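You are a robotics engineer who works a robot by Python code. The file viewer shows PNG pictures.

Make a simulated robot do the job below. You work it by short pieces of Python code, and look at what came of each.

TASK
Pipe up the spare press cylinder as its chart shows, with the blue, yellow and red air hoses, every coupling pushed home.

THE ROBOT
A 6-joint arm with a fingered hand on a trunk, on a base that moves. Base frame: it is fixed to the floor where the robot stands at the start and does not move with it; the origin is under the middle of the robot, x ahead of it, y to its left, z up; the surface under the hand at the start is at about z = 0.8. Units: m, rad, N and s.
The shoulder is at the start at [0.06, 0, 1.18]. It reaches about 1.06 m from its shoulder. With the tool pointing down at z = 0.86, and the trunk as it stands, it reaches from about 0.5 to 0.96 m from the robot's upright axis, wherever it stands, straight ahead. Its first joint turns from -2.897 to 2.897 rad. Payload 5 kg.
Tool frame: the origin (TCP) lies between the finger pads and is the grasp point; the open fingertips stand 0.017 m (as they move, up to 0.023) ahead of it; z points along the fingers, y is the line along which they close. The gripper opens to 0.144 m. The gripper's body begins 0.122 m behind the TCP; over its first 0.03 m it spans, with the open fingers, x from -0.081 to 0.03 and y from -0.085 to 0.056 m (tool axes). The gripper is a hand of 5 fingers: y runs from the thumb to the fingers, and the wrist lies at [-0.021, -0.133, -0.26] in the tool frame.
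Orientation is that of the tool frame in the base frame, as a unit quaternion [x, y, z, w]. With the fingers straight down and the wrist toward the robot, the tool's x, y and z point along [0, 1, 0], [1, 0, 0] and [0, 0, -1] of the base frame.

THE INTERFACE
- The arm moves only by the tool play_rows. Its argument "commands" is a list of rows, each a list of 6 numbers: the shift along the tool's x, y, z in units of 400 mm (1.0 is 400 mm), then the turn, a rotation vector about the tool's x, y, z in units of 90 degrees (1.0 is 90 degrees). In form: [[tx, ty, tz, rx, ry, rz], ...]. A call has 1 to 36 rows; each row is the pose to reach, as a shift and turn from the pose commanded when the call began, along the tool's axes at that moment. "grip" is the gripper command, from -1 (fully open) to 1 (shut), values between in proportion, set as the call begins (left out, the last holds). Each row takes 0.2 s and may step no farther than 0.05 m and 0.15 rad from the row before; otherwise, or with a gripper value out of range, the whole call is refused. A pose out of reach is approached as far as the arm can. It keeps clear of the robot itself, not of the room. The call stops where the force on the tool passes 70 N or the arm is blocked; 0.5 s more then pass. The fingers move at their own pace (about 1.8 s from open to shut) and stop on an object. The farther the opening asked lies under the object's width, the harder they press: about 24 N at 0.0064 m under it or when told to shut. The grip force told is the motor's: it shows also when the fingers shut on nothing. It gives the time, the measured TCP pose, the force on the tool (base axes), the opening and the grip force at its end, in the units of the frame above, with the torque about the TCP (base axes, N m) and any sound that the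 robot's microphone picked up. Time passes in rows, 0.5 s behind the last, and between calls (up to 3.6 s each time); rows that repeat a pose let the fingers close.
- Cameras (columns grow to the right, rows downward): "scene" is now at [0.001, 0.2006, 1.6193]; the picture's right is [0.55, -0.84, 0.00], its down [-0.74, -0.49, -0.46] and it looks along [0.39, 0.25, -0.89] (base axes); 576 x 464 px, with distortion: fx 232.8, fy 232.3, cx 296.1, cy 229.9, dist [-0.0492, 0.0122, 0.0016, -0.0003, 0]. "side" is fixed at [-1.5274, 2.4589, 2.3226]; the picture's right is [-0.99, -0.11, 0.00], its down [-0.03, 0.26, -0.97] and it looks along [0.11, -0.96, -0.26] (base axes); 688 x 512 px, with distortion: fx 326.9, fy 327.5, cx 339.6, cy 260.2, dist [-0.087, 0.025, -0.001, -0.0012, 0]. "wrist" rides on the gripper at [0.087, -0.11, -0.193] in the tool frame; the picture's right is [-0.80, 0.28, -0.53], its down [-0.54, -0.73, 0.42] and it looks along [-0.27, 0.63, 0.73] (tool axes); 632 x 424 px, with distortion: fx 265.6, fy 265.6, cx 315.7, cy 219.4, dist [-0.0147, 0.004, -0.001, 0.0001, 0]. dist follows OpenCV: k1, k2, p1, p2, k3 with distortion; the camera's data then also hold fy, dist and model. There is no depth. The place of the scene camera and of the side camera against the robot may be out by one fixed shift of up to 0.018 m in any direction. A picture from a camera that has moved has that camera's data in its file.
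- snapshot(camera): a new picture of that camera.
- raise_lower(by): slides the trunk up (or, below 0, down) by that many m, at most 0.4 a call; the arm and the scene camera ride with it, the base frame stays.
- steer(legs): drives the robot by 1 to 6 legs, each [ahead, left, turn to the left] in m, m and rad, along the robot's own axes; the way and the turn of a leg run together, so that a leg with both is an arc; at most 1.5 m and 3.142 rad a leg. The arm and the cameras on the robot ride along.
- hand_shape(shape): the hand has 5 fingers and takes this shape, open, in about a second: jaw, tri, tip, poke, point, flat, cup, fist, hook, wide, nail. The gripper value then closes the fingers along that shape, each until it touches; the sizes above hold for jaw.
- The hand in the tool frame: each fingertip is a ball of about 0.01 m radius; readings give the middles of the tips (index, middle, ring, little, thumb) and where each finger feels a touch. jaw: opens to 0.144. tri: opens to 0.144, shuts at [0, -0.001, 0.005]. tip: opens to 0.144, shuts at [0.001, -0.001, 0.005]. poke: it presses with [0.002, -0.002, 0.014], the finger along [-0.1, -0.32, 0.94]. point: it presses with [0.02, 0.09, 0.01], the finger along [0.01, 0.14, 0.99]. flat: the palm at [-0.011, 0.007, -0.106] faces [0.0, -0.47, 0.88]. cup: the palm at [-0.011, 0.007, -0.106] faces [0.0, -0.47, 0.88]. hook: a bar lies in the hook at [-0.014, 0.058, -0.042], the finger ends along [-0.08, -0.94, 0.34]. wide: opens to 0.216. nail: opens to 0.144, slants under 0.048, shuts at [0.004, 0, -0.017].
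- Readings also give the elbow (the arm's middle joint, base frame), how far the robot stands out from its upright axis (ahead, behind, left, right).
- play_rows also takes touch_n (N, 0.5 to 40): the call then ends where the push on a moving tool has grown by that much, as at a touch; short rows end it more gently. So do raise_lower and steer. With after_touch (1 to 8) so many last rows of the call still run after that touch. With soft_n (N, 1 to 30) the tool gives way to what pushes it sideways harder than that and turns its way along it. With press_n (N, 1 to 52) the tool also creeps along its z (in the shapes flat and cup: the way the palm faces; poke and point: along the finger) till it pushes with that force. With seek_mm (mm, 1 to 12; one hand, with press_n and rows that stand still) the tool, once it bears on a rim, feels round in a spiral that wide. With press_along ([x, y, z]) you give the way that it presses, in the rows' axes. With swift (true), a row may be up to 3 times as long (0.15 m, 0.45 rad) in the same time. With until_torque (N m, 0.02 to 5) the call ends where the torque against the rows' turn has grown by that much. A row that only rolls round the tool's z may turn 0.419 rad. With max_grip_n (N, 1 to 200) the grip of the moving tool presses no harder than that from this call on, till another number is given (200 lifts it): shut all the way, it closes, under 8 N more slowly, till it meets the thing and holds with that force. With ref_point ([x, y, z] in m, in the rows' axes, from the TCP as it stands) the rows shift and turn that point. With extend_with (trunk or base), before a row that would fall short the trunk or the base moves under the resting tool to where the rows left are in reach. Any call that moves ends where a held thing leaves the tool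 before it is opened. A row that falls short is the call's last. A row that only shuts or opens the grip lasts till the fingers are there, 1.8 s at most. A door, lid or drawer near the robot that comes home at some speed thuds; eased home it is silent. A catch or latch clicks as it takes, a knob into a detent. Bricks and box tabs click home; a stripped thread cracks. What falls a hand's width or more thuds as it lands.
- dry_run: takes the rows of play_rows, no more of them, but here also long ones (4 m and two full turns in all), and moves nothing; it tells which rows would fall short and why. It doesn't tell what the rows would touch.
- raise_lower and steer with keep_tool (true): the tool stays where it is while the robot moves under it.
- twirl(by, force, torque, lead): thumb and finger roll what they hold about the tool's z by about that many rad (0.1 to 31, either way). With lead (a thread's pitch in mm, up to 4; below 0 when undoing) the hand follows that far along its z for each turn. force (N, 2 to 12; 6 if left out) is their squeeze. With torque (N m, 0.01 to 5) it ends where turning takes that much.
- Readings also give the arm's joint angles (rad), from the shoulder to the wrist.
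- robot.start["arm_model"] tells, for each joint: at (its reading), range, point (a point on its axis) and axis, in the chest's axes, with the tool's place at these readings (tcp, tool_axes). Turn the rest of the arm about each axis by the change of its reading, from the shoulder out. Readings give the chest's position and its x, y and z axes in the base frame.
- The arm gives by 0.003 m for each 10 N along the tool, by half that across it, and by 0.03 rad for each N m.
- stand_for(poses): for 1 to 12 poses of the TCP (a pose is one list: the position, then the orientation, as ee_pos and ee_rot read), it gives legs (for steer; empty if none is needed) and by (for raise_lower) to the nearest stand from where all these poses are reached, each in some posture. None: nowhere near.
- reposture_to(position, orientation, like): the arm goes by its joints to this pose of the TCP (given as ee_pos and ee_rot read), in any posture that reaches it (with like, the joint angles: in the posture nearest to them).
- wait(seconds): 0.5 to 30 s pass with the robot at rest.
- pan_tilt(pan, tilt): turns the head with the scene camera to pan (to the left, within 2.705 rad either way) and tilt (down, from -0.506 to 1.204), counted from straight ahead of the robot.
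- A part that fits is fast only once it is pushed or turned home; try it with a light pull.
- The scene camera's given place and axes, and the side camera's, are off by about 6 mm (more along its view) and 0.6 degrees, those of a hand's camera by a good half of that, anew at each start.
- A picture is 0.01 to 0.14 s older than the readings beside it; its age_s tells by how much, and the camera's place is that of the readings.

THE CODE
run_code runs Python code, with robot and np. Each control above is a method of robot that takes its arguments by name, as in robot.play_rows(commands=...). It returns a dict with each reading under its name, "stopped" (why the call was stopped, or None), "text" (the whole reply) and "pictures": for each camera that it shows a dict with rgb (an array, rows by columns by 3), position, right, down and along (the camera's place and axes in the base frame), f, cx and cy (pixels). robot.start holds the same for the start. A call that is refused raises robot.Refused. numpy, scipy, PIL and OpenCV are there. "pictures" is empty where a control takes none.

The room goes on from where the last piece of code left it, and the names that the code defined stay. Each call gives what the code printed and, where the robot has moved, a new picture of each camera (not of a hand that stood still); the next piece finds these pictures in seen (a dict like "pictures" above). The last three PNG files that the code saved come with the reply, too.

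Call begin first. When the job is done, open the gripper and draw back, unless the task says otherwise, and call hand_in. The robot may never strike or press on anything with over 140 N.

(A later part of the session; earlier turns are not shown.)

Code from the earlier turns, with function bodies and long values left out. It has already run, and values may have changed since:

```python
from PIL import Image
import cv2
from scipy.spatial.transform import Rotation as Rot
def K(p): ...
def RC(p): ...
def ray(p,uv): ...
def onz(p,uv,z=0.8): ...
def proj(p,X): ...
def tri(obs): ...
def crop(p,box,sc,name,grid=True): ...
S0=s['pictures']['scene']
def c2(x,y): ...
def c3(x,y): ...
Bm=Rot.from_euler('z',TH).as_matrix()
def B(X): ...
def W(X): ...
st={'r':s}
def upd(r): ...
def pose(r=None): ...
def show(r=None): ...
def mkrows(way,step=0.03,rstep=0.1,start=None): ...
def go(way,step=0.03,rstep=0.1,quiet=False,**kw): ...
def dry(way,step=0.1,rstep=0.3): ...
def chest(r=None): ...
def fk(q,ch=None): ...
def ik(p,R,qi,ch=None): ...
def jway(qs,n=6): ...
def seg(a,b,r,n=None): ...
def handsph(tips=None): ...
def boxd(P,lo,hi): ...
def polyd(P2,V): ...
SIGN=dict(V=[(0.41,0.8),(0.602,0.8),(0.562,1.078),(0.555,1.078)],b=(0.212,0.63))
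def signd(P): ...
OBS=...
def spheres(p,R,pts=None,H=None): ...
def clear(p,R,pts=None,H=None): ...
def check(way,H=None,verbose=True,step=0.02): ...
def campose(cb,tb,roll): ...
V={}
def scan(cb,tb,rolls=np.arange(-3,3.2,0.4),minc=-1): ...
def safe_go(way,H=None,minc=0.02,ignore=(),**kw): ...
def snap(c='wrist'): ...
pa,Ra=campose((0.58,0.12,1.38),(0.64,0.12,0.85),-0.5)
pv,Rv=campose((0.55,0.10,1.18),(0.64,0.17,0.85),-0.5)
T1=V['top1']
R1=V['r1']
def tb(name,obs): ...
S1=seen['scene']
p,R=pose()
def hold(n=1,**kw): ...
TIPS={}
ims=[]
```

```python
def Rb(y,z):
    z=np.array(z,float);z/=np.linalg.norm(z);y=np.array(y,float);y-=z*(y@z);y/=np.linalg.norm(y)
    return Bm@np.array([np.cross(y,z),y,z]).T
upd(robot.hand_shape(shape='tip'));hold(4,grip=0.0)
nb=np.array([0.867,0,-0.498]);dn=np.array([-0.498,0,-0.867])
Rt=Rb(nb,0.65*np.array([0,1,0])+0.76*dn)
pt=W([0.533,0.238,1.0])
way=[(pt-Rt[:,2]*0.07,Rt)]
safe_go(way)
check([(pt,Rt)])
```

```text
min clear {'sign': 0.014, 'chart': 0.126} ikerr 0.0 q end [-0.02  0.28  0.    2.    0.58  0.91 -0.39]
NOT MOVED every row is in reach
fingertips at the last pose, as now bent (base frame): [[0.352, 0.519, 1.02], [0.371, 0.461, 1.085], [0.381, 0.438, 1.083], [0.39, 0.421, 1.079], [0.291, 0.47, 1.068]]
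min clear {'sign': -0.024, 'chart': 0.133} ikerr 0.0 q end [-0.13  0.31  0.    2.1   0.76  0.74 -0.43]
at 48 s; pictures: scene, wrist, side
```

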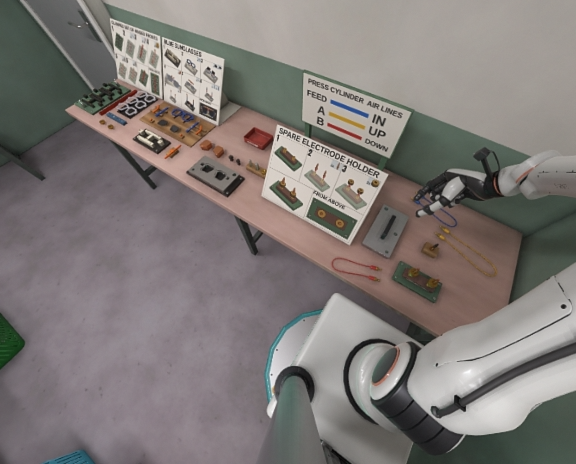

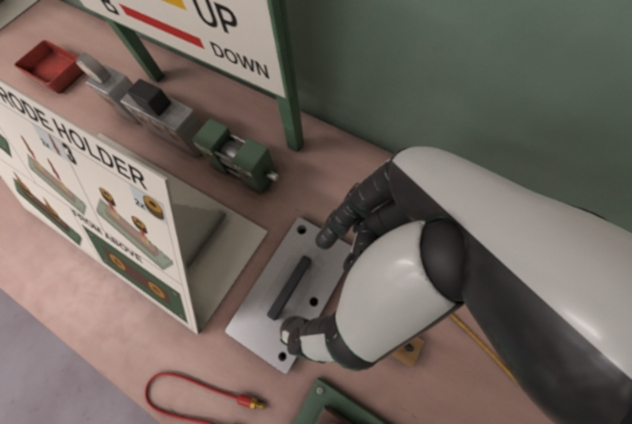

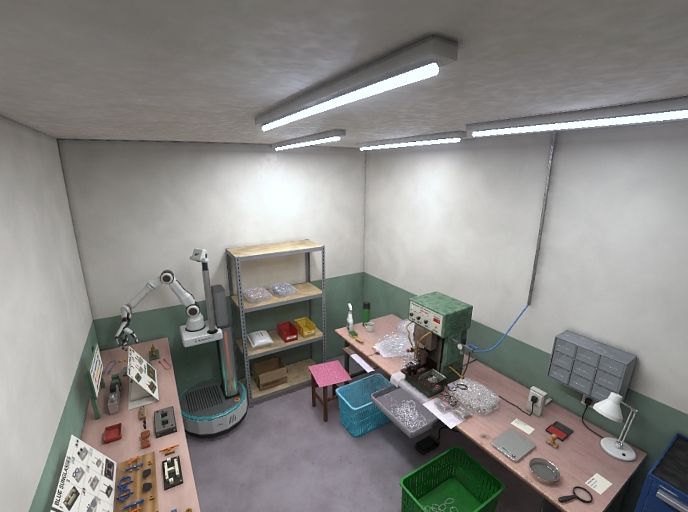

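```python
def prism(V,b0,b1):
    def f(P):
        d2=polyd(P[:,[0,2]],V);db=np.maximum(b0-P[:,1],P[:,1]-b1)
        return np.where((d2<0)&(db<0),np.maximum(d2,db),np.hypot(np.maximum(d2,0),np.maximum(db,0)))
    return f
OBS['sign']=prism([(0.413,0.8),(0.423,0.8),(0.573,1.06),(0.564,1.066)],0.215,0.642)
OBS['ribR']=prism([(0.42,0.8),(0.601,0.8),(0.56,1.04)],0.295,0.305)
OBS['ribL']=prism([(0.42,0.8),(0.601,0.8),(0.56,1.04)],0.55,0.56)
OBS['foot']=lambda P:boxd(P,(0.415,0.215,0.79),(0.612,0.642,0.805))
safe_go(way,minc=0.01)
check([(pt,Rt)])
V['r2']=snap();crop(V['r2'],(60,0,420,300),4,'a.png')
```

```text
min clear {'sign': 0.033, 'chart': 0.126, 'ribR': 0.092} ikerr 0.0 q end [-0.02  0.28  0.    2.    0.58  0.91 -0.39]
stop: None | t 50.3 | bench pos [0.5594 0.1923 1.0443] | F [ 0.1 -0.8 -0.1] T [-0.03 -0.03  0.05] | gap 0.0692 0.0
   axes(bench) x [0.326 0.758 0.565] y [ 0.864  0.003 -0.503] z [-0.383  0.653 -0.654] q [-0.012, 0.29, 0.0, 1.99, 0.583, 0.922, -0.408]
min clear {'sign': 0.013, 'chart': 0.127, 'ribR': 0.041} ikerr 0.0 q end [-0.13  0.31  0.    2.1   0.76  0.74 -0.43]
at 50 s; pictures: scene, wrist, side, a.png
```

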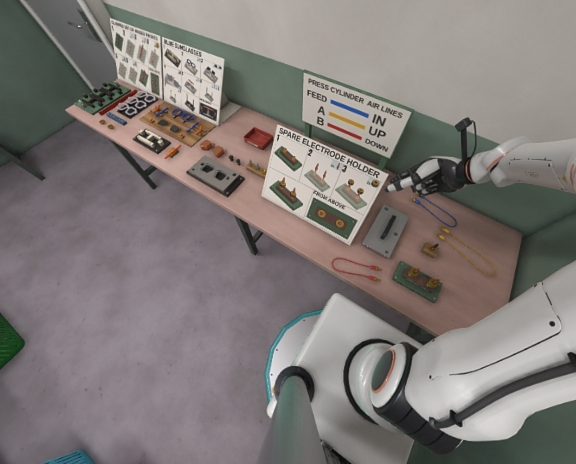

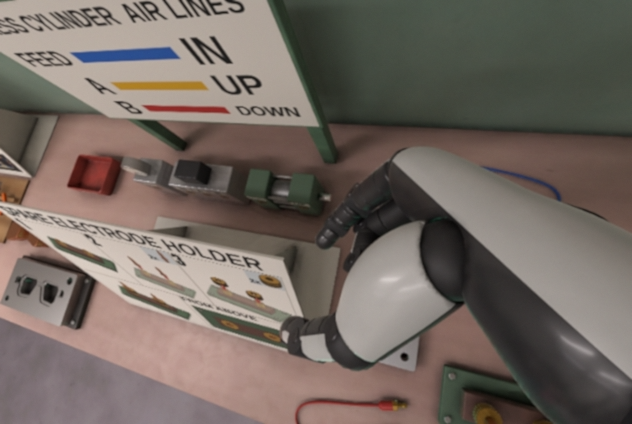

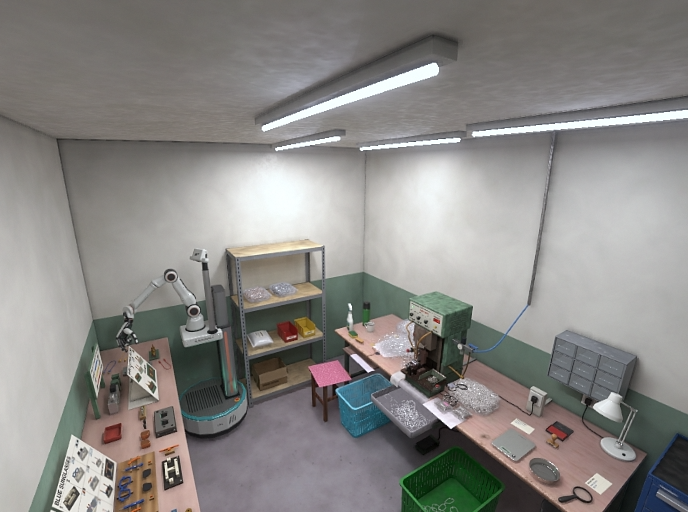

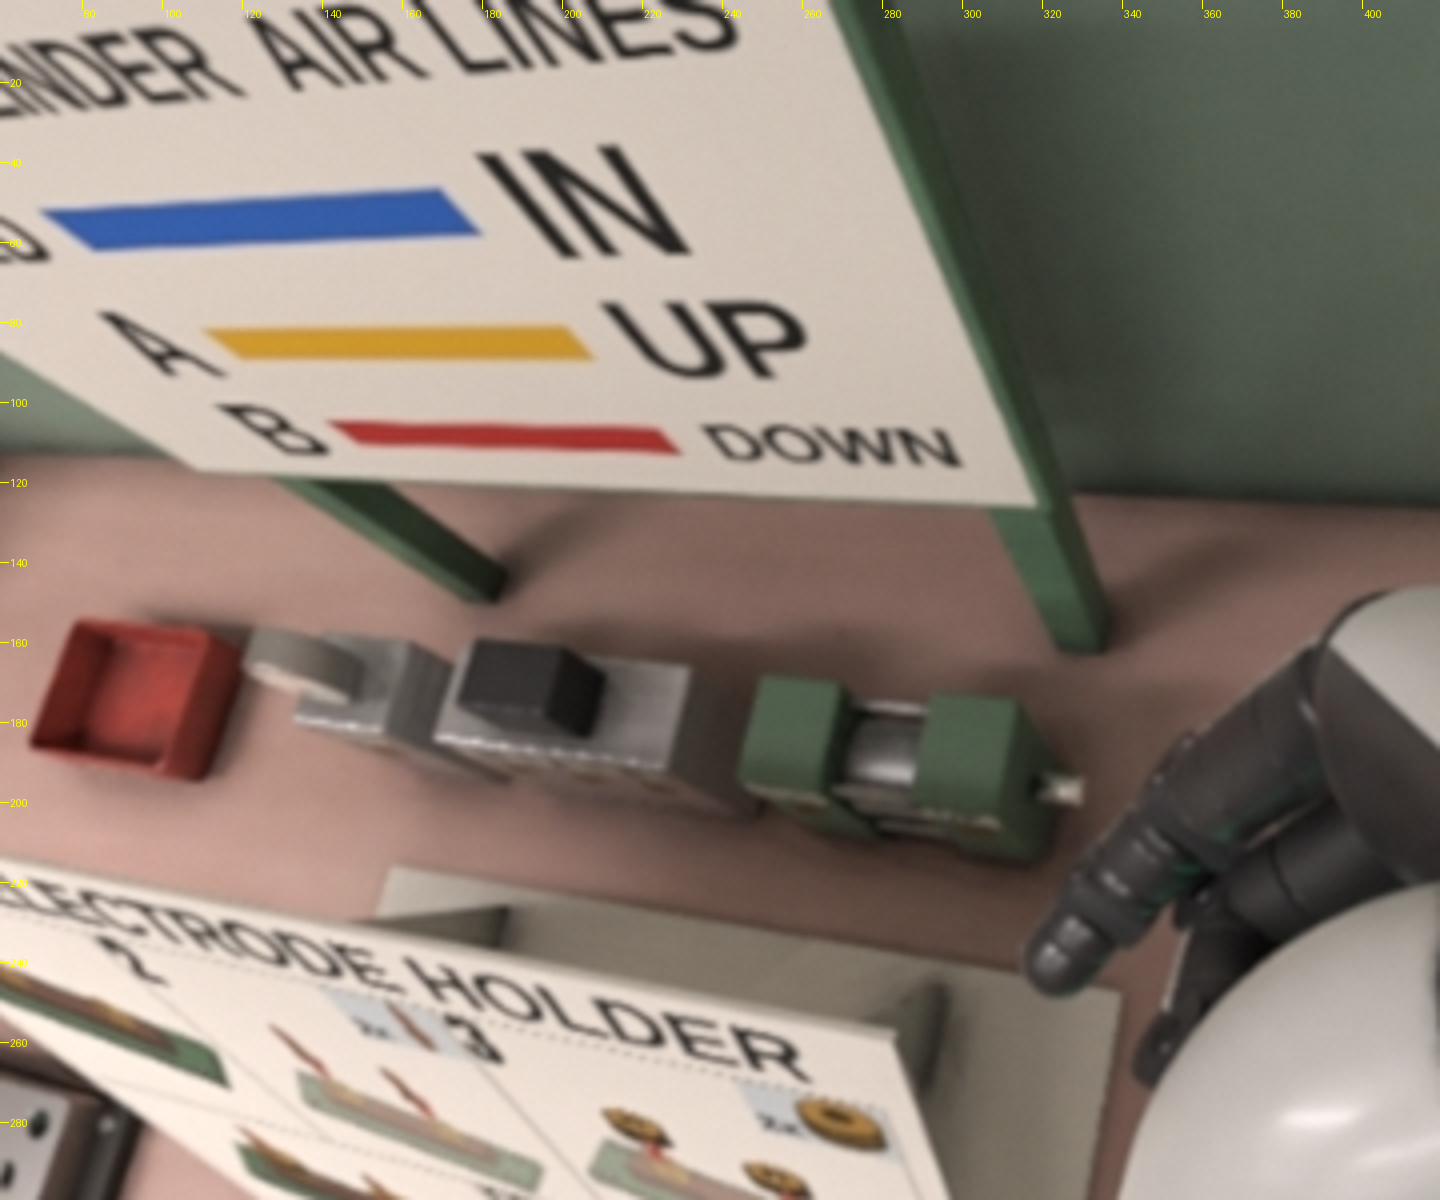

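```python
r=go([(pt,Rt)],step=0.01,touch_n=4)
A=snap()
p,R=pose()
r=go([(p-R[:,1]*0.040,R)],step=0.004,touch_n=4)
print(r['text'])
```

```text
stop: None | t 53.6 | bench pos [0.5308 0.2357 1.001 ] | F [-0.  -0.4  0.9] T [-0.03 -0.01  0.01] | gap 0.0692 0.0
   axes(bench) x [0.323 0.762 0.561] y [ 0.866  0.    -0.5  ] z [-0.381  0.647 -0.66 ] q [-0.115, 0.309, 0.0, 2.094, 0.749, 0.756, -0.431]
stop: None | t 56.1 | bench pos [0.4979 0.2356 1.021 ] | F [ 0.6  0.2 -1.2] T [-0.   -0.02 -0.02] | gap 0.0715 0.0
   axes(bench) x [0.324 0.761 0.562] y [ 0.868 -0.002 -0.497] z [-0.377  0.649 -0.661] q [-0.129, 0.192, 0.0, 2.192, 0.733, 0.757, -0.4]
time: 56.1
ee_pos: [0.2507, 0.4905, 1.021]
ee_rot: [0.481, 0.774, -0.069, -0.406]
wrist_force: [0.4, 0.5, -1.2]
ft_torque: [0.01, -0.02, -0.02]
finger_gap: 0.0715
finger_force: 0.0
shape: tip
fingertips: [[0.0002, 0.0461, 0.0064], [-0.0133, -0.0051, -0.0664], [-0.0348, -0.0107, -0.0779], [-0.0519, -0.0116, -0.0868], [0.0005, -0.0473, 0.0042]]
touch: [[-0.0001, 0.0364, 0.0063], -, -, -, -]
joint angles: [-0.129, 0.192, 0.0, 2.192, 0.733, 0.757, -0.4]
elbow: [0.1229, 0.1107, 1.522]
joints allow a turn about the tool's z of: [4.014, -1.92]
trunk travel left (down, up): [-0.589, 0.001]
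robot x, y, heading: [-0.0048, 0.0019, 0.66]
stands out: [0.597, 0.319, 0.319, 0.319]
chest position: [0.0012, 0.0018, 1.1793]
chest axes: [[0.7942, 0.6076, -0.0009], [-0.6076, 0.7942, -0.0007], [0.0003, 0.0011, 1.0]]
head pan, tilt: [0.583, 1.091]
at 56 s; pictures: scene, wrist, side
```

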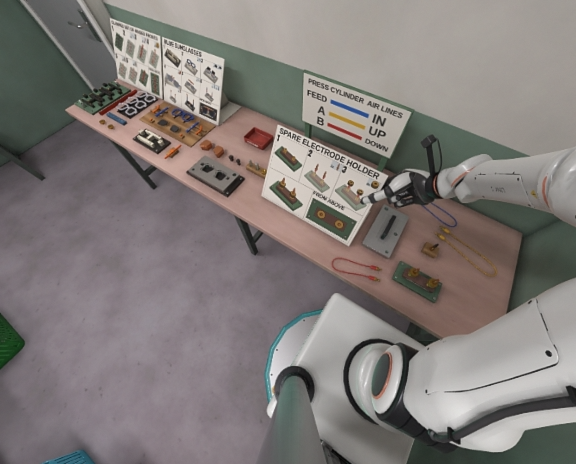

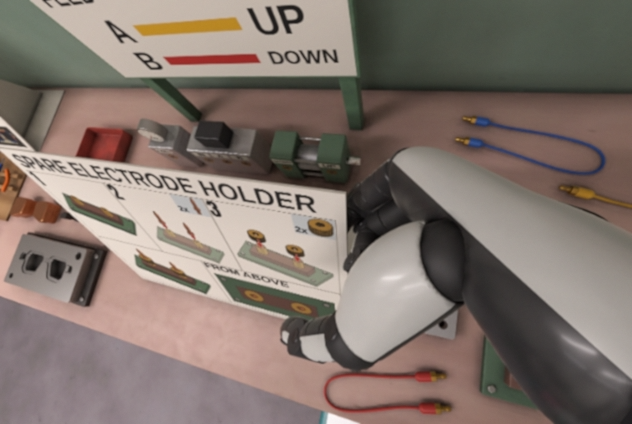

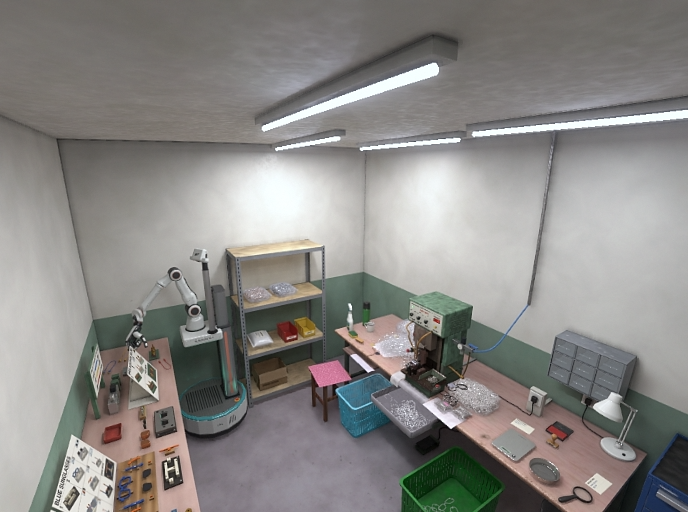

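```python
Sa=snap('scene')
p,R=pose()
r=go([(p-R[:,1]*0.008,R)],step=0.001,touch_n=6)
print(r['fingertips'],r.get('touch'))
Sb=snap('scene')
def ab(ps,box,sc,name):
    x0,y0,x1,y1=box
    Image.fromarray(np.concatenate([p_['rgb'][y0:y1,x0:x1] for p_ in ps],1)).resize(((x1-x0)*sc*len(ps),(y1-y0)*sc),Image.BICUBIC).save(name)
ab([S1,Sa,Sb],(300,150,400,260),5,'a.png')
```

```text
stop: None | t 58.2 | bench pos [0.4914 0.2373 1.0253] | F [-0.1 -0.4 -0.2] T [-0.    0.01 -0.01] | gap 0.0714 0.1
   axes(bench) x [0.323 0.762 0.561] y [ 0.866  0.    -0.5  ] z [-0.381  0.647 -0.66 ] q [-0.129, 0.168, 0.0, 2.211, 0.724, 0.763, -0.393]
[[-0.0001, 0.046, 0.005], [-0.0133, -0.0051, -0.0664], [-0.0348, -0.0107, -0.0779], [-0.0519, -0.0116, -0.0868], [0.0005, -0.0473, 0.0042]] [[0.0005, 0.0367, 0.0042], None, None, None, None]
at 58 s; pictures: scene, wrist, side, a.png
```

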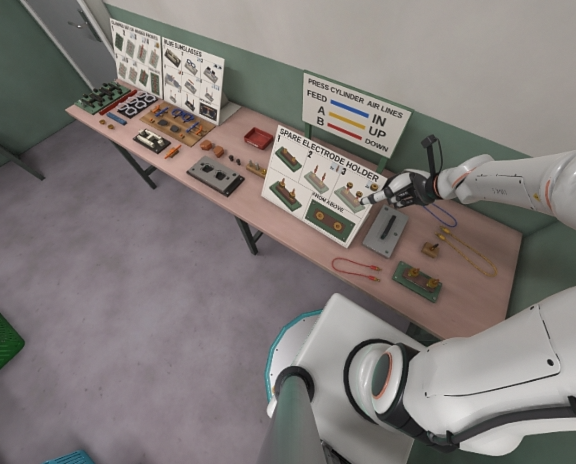

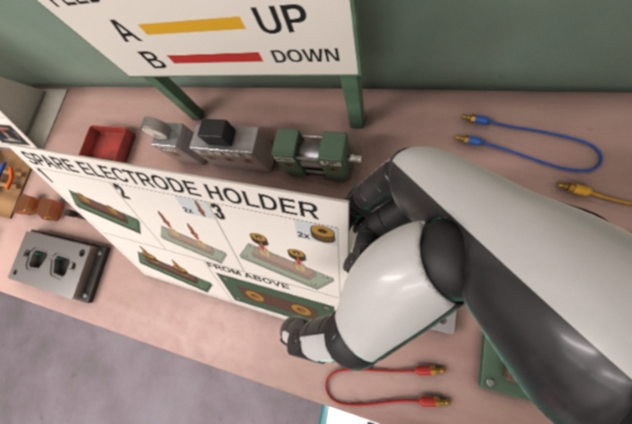

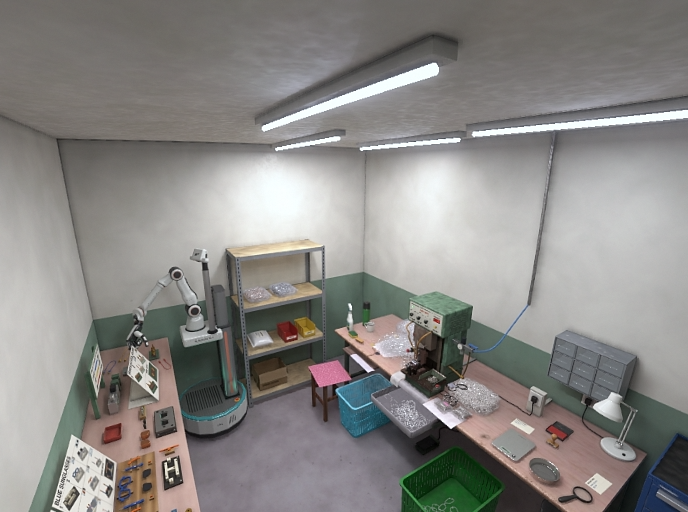

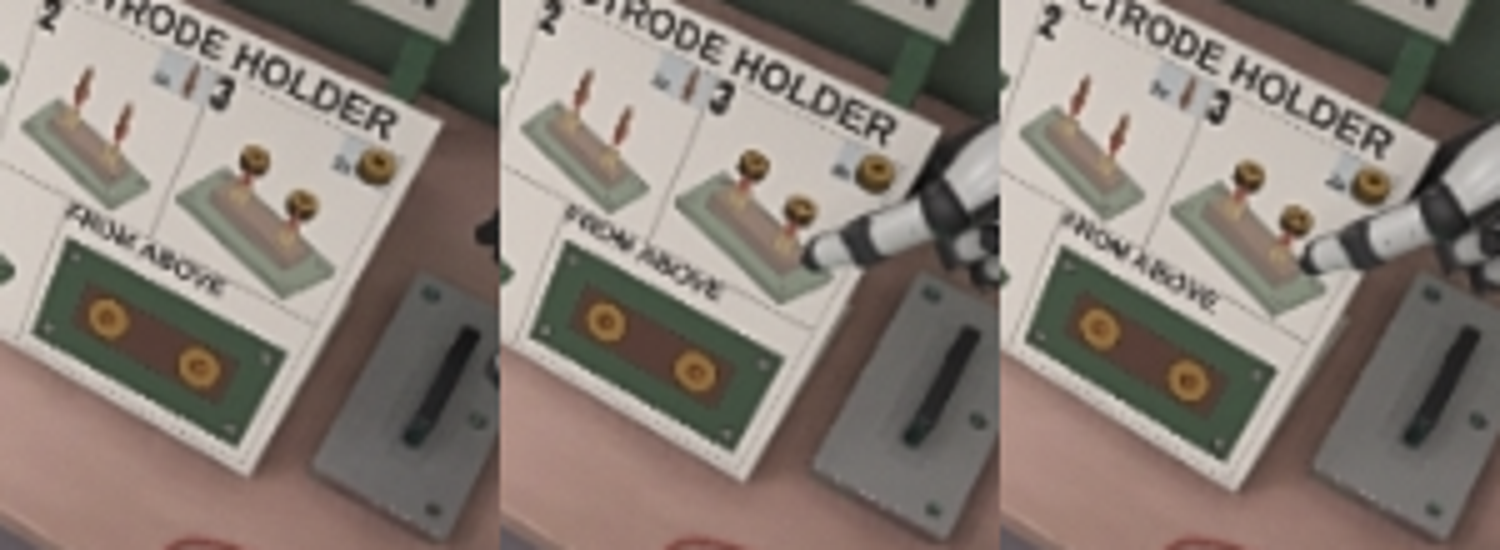

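```python
p,R=pose()
go([(p+R[:,1]*0.035,R),(p+R[:,1]*0.035-R[:,2]*0.10,R)],step=0.015)
pv,Rv=campose((0.42,0.0,1.25),(0.45,-0.02,0.8),-0.3)
print(B(pv))
safe_go([(pv,Rv)])
V['r3']=snap();crop(V['r3'],(0,0,632,424),2,'a.png')
```

```text
stop: None | t 60.8 | bench pos [0.5581 0.1708 1.0754] | F [ 0.5 -0.1 -0.5] T [-0.01 -0.01 -0.02] | gap 0.0711 0.1
   axes(bench) x [0.323 0.762 0.561] y [ 0.866  0.    -0.5  ] z [-0.381  0.647 -0.66 ] q [0.024, 0.237, 0.0, 1.972, 0.501, 0.997, -0.389]
[ 0.3876 -0.0211  1.0154]
min clear {'sign': 0.047, 'ribR': 0.126} ikerr 0.0 q end [ 0.33 -0.03  0.    2.32  0.06  1.01 -0.54]
stop: None | t 63.8 | bench pos [ 0.389  -0.0198  1.0111] | F [ 0.5  1.3 -0.2] T [-0.03 -0.   -0.02] | gap 0.0711 0.0
   axes(bench) x [0.262 0.932 0.249] y [ 0.821 -0.08  -0.565] z [-0.507  0.352 -0.787] q [0.332, -0.01, 0.0, 2.318, 0.072, 0.998, -0.55]
at 64 s; pictures: scene, wrist, side, a.png
```

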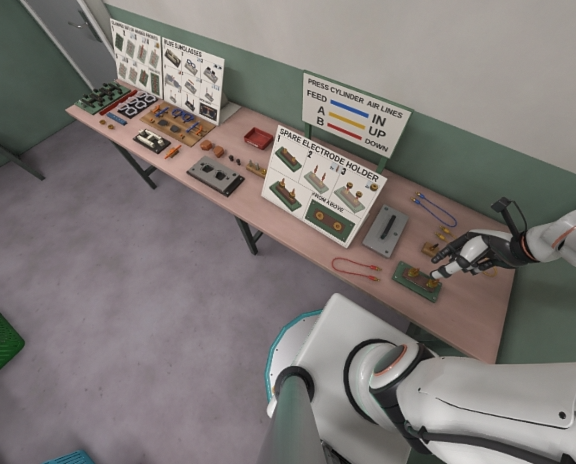

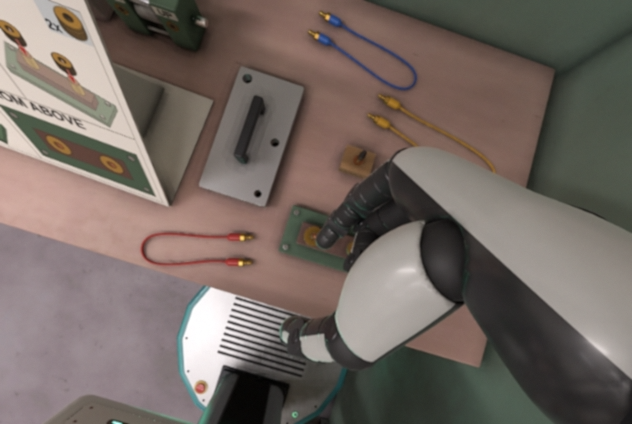

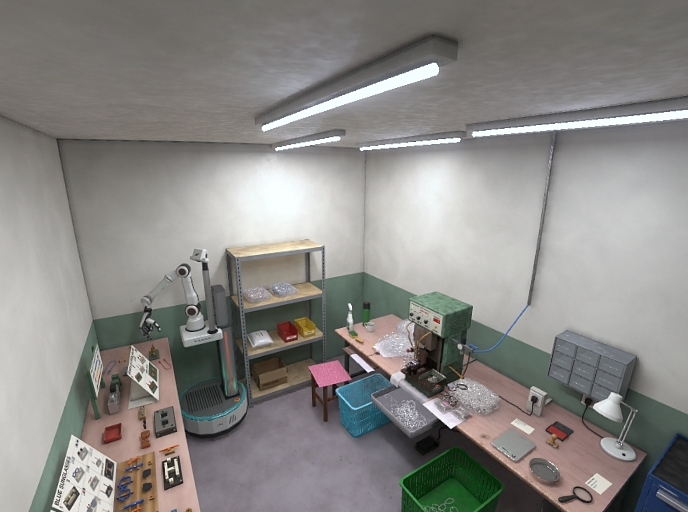

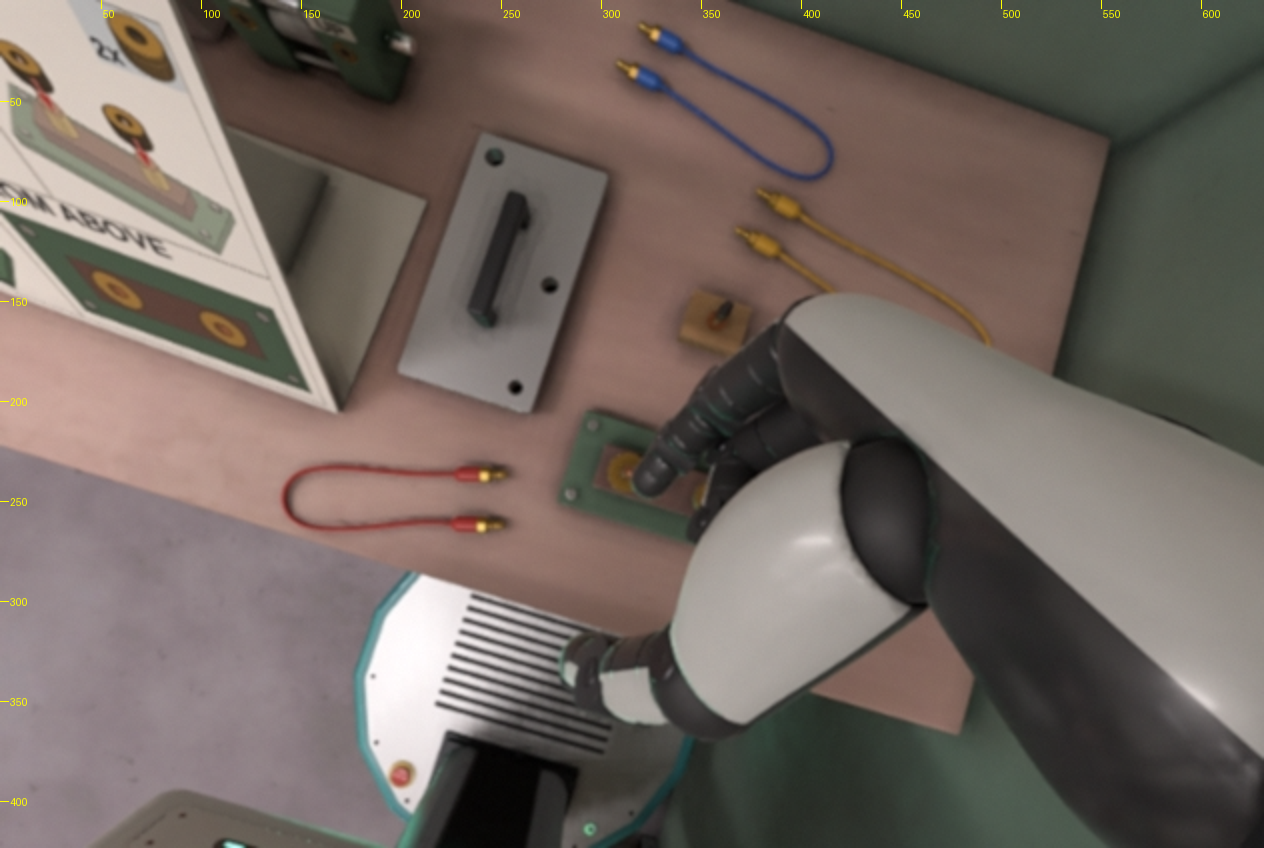

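```python
from PIL import ImageDraw
def ortho(p,a0,a1,b0,b1,z=0.8,res=0.0005,name=None,stp=0.02):
    aa=np.arange(a1,a0,-res);bb=np.arange(b1,b0,-res)
    Ag,Bg=np.meshgrid(aa,bb,indexing='ij')
    X=W(np.c_[Ag.ravel(),Bg.ravel(),np.full(Ag.size,z)])
    im=_warp(p,X,Ag.shape)
    d=ImageDraw.Draw(im)
    for a in np.arange(np.ceil(a0/stp)*stp,a1,stp):
        y=(a1-a)/res;d.line([0,y,8,y],fill=(255,255,0));d.text((10,y-5),'%.3f'%a,fill=(255,255,0))
    for b in np.arange(np.ceil(b0/stp)*stp,b1,stp):
        x=(b1-b)/res;d.line([x,0,x,8],fill=(255,255,0));d.text((x-12,10),'%.2f'%b,fill=(255,255,0))
    if name: im.save(name)
    return im
def fproj(p,X):
    c=(X-p['position'])@RC(p);zz=np.maximum(c[:,2],1e-3);x=c[:,0]/zz;y=c[:,1]/zz
    k1,k2,p1,p2,k3=p['dist'];r2=x*x+y*y;f=1+k1*r2+k2*r2*r2
    return np.c_[(x*f+2*p1*x*y+p2*(r2+2*x*x))*p['f']+p['cx'],(y*f+p1*(r2+2*y*y)+2*p2*x*y)*p['fy']+p['cy']]
def _warp(p,X,shp,gain=1.0):
    uv=fproj(p,X).astype(np.float32)
    o=cv2.remap(np.ascontiguousarray(p['rgb']),uv[:,0].reshape(shp),uv[:,1].reshape(shp),cv2.INTER_CUBIC)
    return Image.fromarray(np.clip(o.astype(float)*gain,0,255).astype(np.uint8))
def face(p,a,b0,b1,z0,z1,res=0.00025,name=None,gain=1.4,stp=0.02):
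    zz=np.arange(z1,z0,-res);bb=np.arange(b1,b0,-res)
    Zg,Bg=np.meshgrid(zz,bb,indexing='ij')
    im=_warp(p,W(np.c_[np.full(Zg.size,a),Bg.ravel(),Zg.ravel()]),Zg.shape,gain)
    d=ImageDraw.Draw(im)
    for z in np.arange(np.ceil(z0/0.01)*0.01,z1,0.01):
        y=(z1-z)/res;d.line([0,y,8,y],fill=(255,255,0));d.text((10,y-5),'%.2f'%z,fill=(255,255,0))
    for b in np.arange(np.ceil(b0/stp)*stp,b1,stp):
        x=(b1-b)/res;d.line([x,0,x,8],fill=(255,255,0));d.text((x-12,10),'%.2f'%b,fill=(255,255,0))
    if name: im.save(name)
    return im
ortho(V['r3'],0.26,0.87,-0.37,0.35,0.805,0.0006,'a.png',0.04)
ortho(V['top1'],0.26,0.87,0.4,1.0,0.8,0.0006,'b.png',0.04)
face(V['r1'],0.665,0.25,0.65,0.79,0.94,0.0003,'c.png')
```

```text
at 64 s; pictures: a.png, b.png, c.png
```

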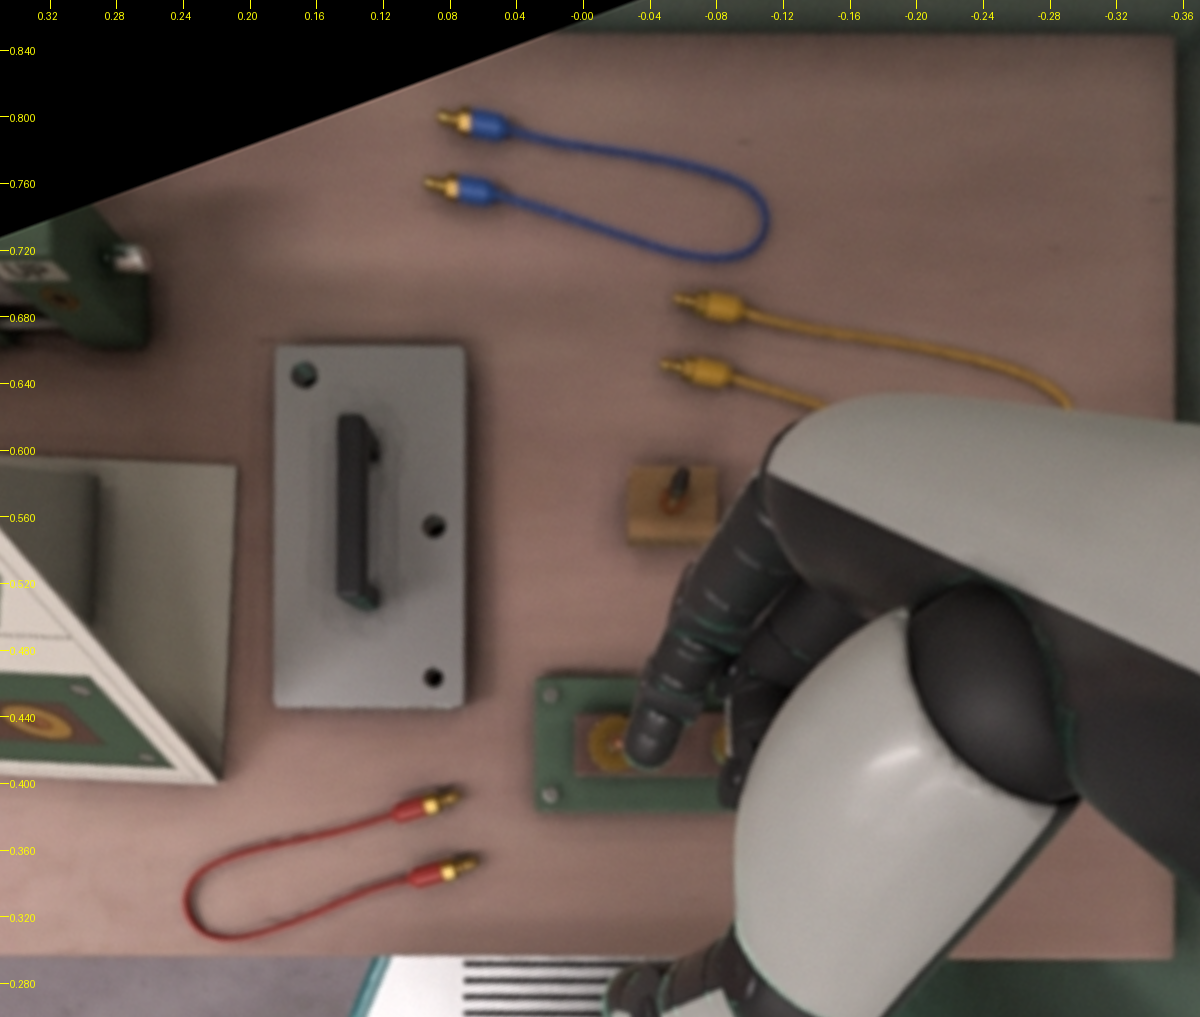

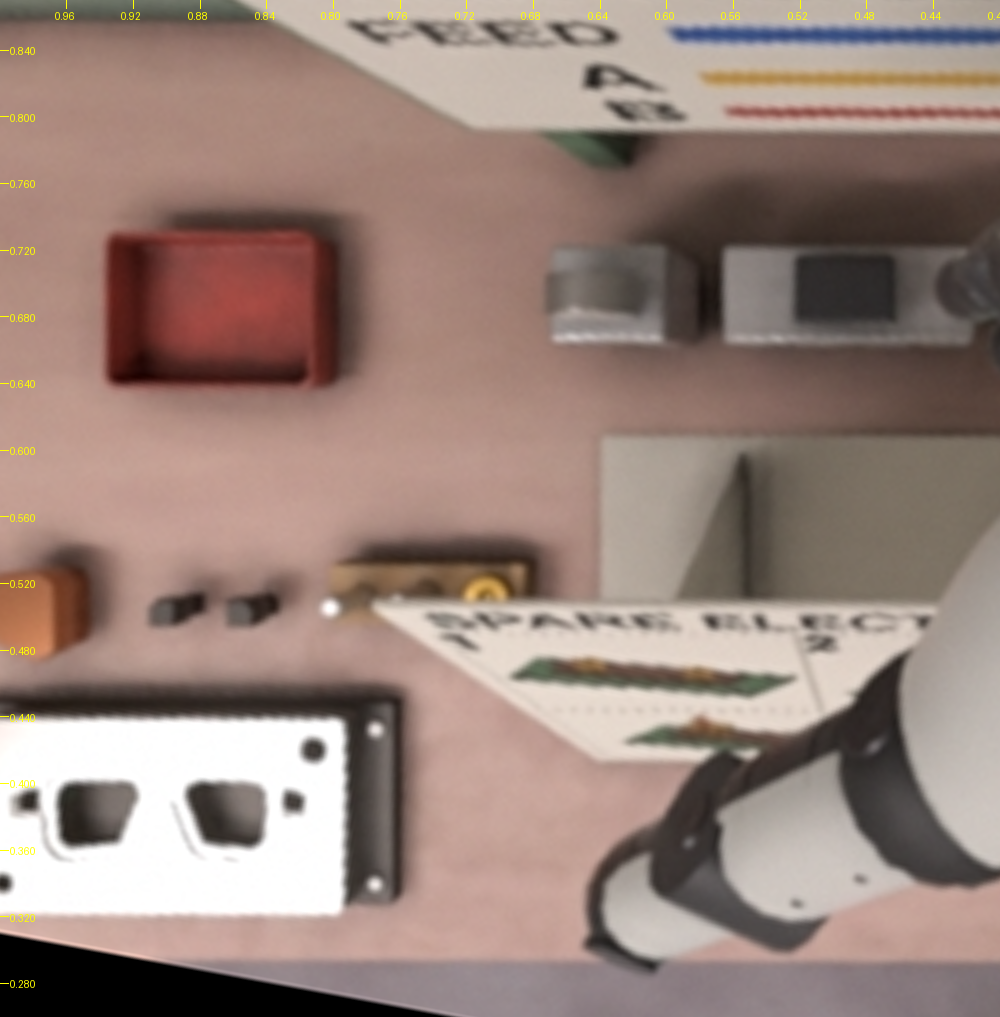

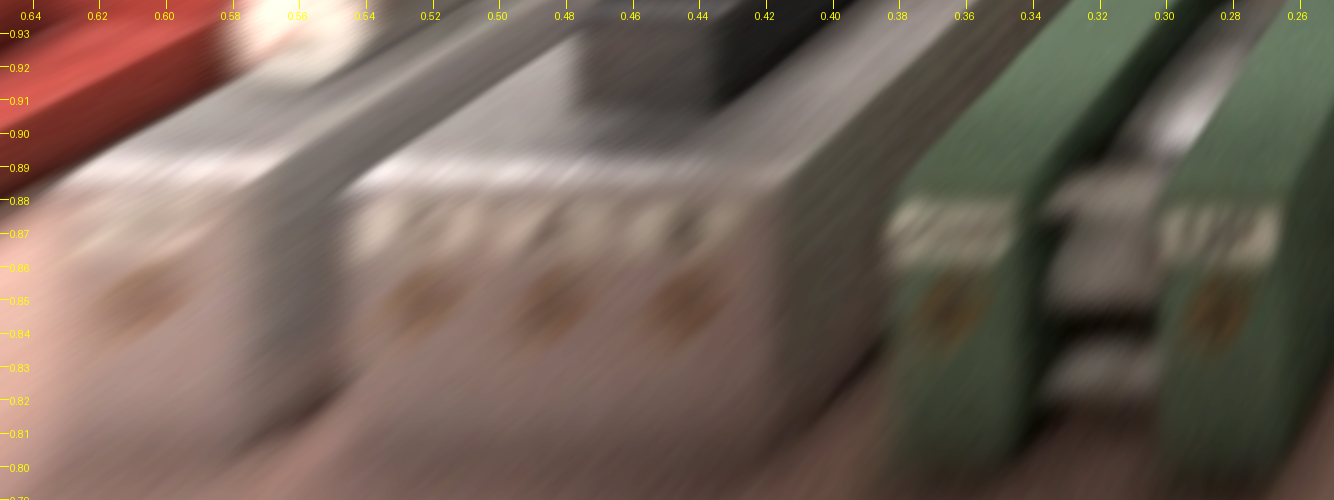

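```python
OBS['units']=lambda P:boxd(P,(0.664,0.25,0.8),(0.716,0.64,0.885))
OBS['knob']=lambda P:boxd(P,(0.673,0.458,0.88),(0.708,0.512,0.917))
OBS['gauge']=lambda P:boxd(P,(0.675,0.585,0.88),(0.705,0.635,0.935))
OBS['plate']=lambda P:boxd(P,(0.44,0.068,0.8),(0.665,0.187,0.82))
OBS['handle']=lambda P:boxd(P,(0.5,0.115,0.8),(0.615,0.142,0.86))
OBS['block']=lambda P:boxd(P,(0.54,-0.082,0.8),(0.59,-0.025,0.865))
OBS['green']=lambda P:boxd(P,(0.38,-0.14,0.8),(0.467,0.03,0.87))
OBS['wood']=lambda P:boxd(P,(0.495,0.672,0.8),(0.538,0.805,0.86))
OBS['jig']=lambda P:boxd(P,(0.32,0.755,0.8),(0.455,1.0,0.85))
OBS['tray']=lambda P:boxd(P,(0.635,0.79,0.8),(0.735,0.93,0.84))
OBS['wall']=lambda P:0.856-P[:,0];OBS['wallR']=lambda P:P[:,1]+0.36
for uv in [(335,293),(300,350),(408,330)]: print(B(onz(seen['scene'],uv,0.99)))
print('leg',B(onz(seen['scene'],(254,253),0)))
upd(robot.hand_shape(shape='jaw'));hold(4,grip=0.1)
yaw=Rot.from_euler('z',-0.035).as_matrix()
Rs=Rb(yaw@nb,yaw@dn)
ps=W(np.array([0.568-0.007,0.432,1.062])+0.055*dn)
pre=ps-Rs[:,2]*0.10
p,R=pose()
safe_go([(W([0.45,0.05,1.17]),R),(pre+[0,0,0.03],Rs),(pre,Rs)])
V['s1']=snap()
```

```text
[0.175  0.1847 0.99  ]
[0.008  0.1887 0.99  ]
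[ 0.1938 -0.0165  0.99  ]
leg [0.3733 0.8148 0.    ]
min clear {'sign': 0.035, 'chart': 0.067, 'ribR': 0.066, 'ribL': 0.12, 'green': 0.111} ikerr 0.0 q end [-0.66  0.73  0.    1.   -0.55  1.57  0.24]
stop: None | t 72.5 | bench pos [0.5825 0.4309 1.1035] | F [0.2 0.4 0. ] T [-0.   -0.02  0.03] | gap 0.0648 0.1
   axes(bench) x [ 0.035  0.999 -0.003] y [ 0.865 -0.032 -0.5  ] z [-0.5    0.015 -0.866] q [-0.654, 0.716, 0.0, 1.009, -0.55, 1.576, 0.239]
at 72 s; pictures: scene, wrist, side
```

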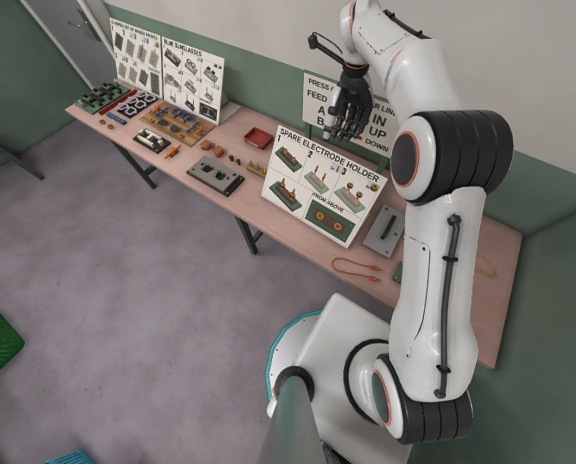

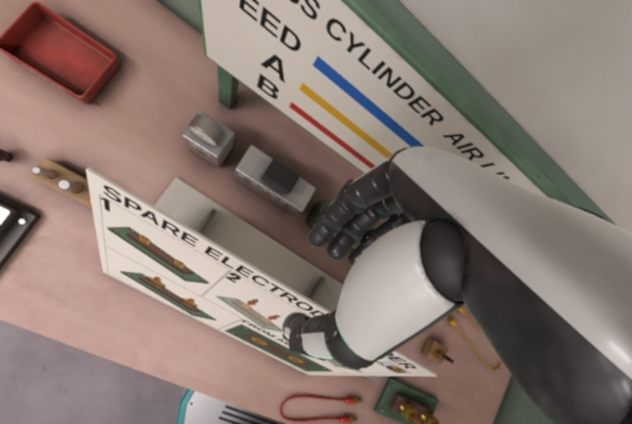

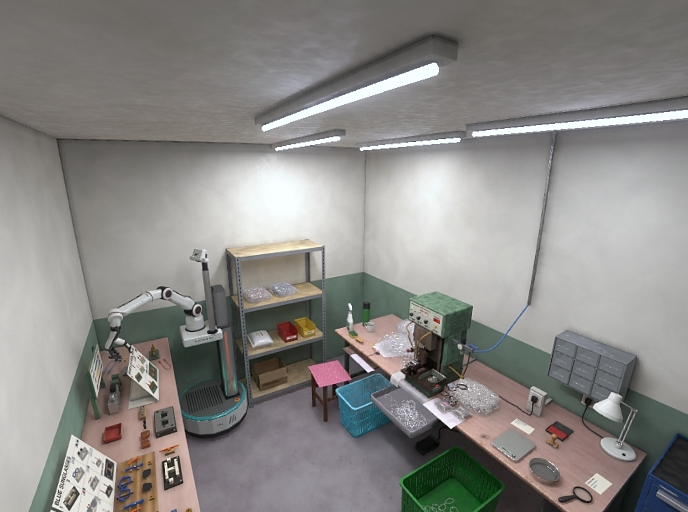

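```python
P=V['s1']
print('topL',B(onz(P,(86.5,167.5),1.062)),'topR',B(onz(P,(436,376),1.062)),'botL',B(onz(P,(104,274),0.802)),'footBL',B(onz(P,(176,177),0.804)))
r=go([(ps,Rs)],step=0.008,touch_n=3)
if not r['stopped']:
    r=hold(8,grip=1,max_grip_n=20);show();print(r['fingertips'],r.get('touch'))
```

```text
topL [0.5708 0.6318 1.062 ] topR [0.5485 0.2082 1.062 ] botL [0.4167 0.6358 0.802 ] footBL [0.6124 0.6279 0.804 ]
stop: None | t 77.0 | bench pos [0.5347 0.4315 1.0136] | F [-0.8  0.6 -0.3] T [ 0.01  0.   -0.03] | gap 0.0648 0.1
   axes(bench) x [ 0.035  0.999 -0.005] y [ 0.866 -0.032 -0.499] z [-0.499  0.013 -0.866] q [-0.702, 0.649, 0.0, 1.342, -0.443, 1.25, 0.433]
stop: None | t 81.0 | bench pos [0.5344 0.4315 1.0132] | F [0.2 0.4 0.5] T [ 0.1  -0.03  0.05] | gap 0.0001 19.7
   axes(bench) x [ 0.035  0.999 -0.002] y [ 0.866 -0.032 -0.499] z [-0.498  0.016 -0.867] q [-0.702, 0.648, 0.0, 1.346, -0.442, 1.244, 0.433]
[[0.0098, 0.005, 0.0066], [-0.0155, 0.006, 0.0048], [-0.0388, 0.0054, -0.0003], [-0.0607, 0.0054, -0.0182], [0.0003, -0.0128, 0.0043]] [[0.0098, -0.0027, 0.0054], [-0.0152, -0.0018, 0.0061], [-0.039, -0.0021, -0.0007], None, [0.0003, -0.0052, 0.0034]]
at 81 s; pictures: scene, wrist, side
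```

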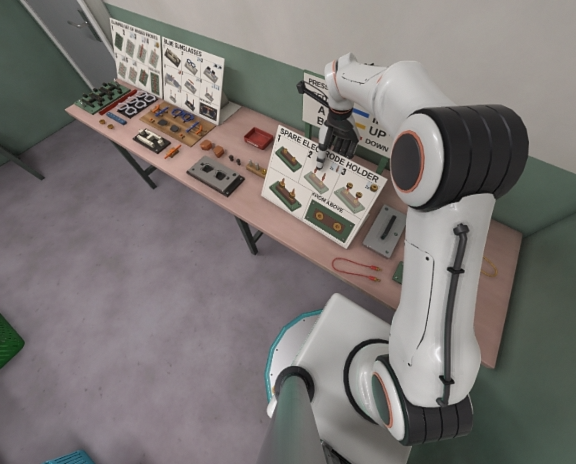

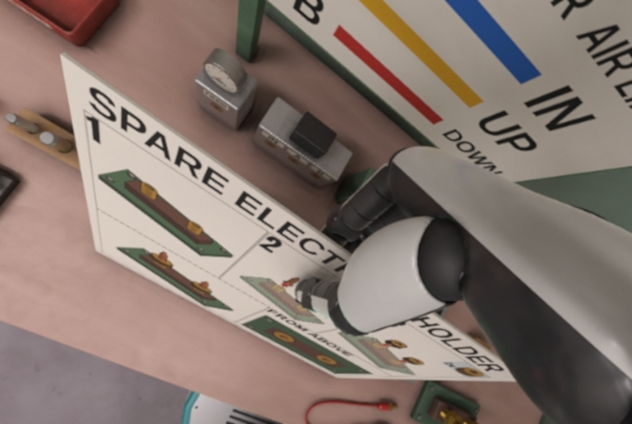

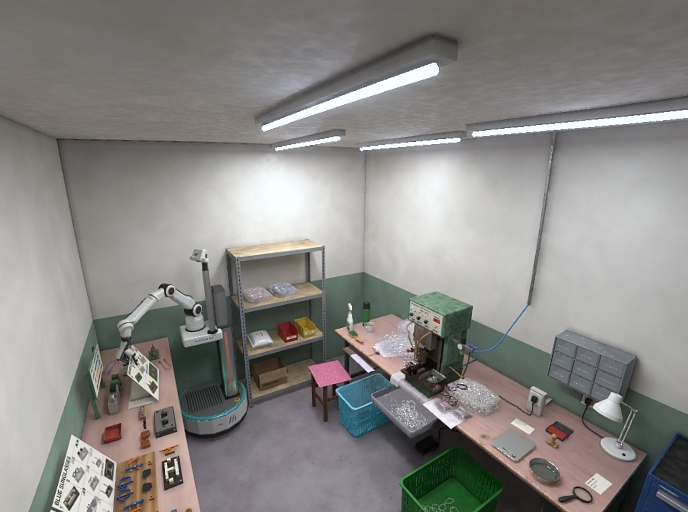

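```python
V['s2']=snap();GS=pose()
p,R=pose()
r=go([(p+[0,0,0.012],R)],step=0.002)
r=upd(robot.wait(seconds=1));show();print(r['fingertips'],r.get('touch'))
V['s3']=snap()
ab([V['s2'],V['s3']],(30,30,380,390),2,'a.png')
```

```text
stop: None | t 82.6 | bench pos [0.5357 0.4321 1.0242] | F [-0.3 -0.3 -2. ] T [ 0.02 -0.04  0.  ] | gap 0.0001 19.4
   axes(bench) x [ 0.037  0.999 -0.004] y [ 0.868 -0.034 -0.496] z [-0.496  0.015 -0.868] q [-0.703, 0.637, 0.0, 1.332, -0.452, 1.274, 0.424]
stop: None | t 83.6 | bench pos [0.5356 0.432  1.0238] | F [-0.2  0.  -2.1] T [ 0.01 -0.08 -0.01] | gap 0.0001 20.5
   axes(bench) x [ 0.039  0.999 -0.002] y [ 0.867 -0.035 -0.497] z [-0.496  0.017 -0.868] q [-0.703, 0.637, 0.0, 1.33, -0.452, 1.274, 0.424]
[[0.0104, 0.0057, 0.0062], [-0.0155, 0.006, 0.0048], [-0.0392, 0.0047, -0.0004], [-0.0607, 0.0054, -0.0182], [0.0009, -0.0131, 0.0041]] [[0.0107, -0.0008, 0.0059], [-0.0152, -0.0022, 0.0056], [-0.0376, -0.0028, 0.0001], None, [0.0004, -0.0047, 0.0041]]
at 84 s; pictures: scene, wrist, side, a.png
```

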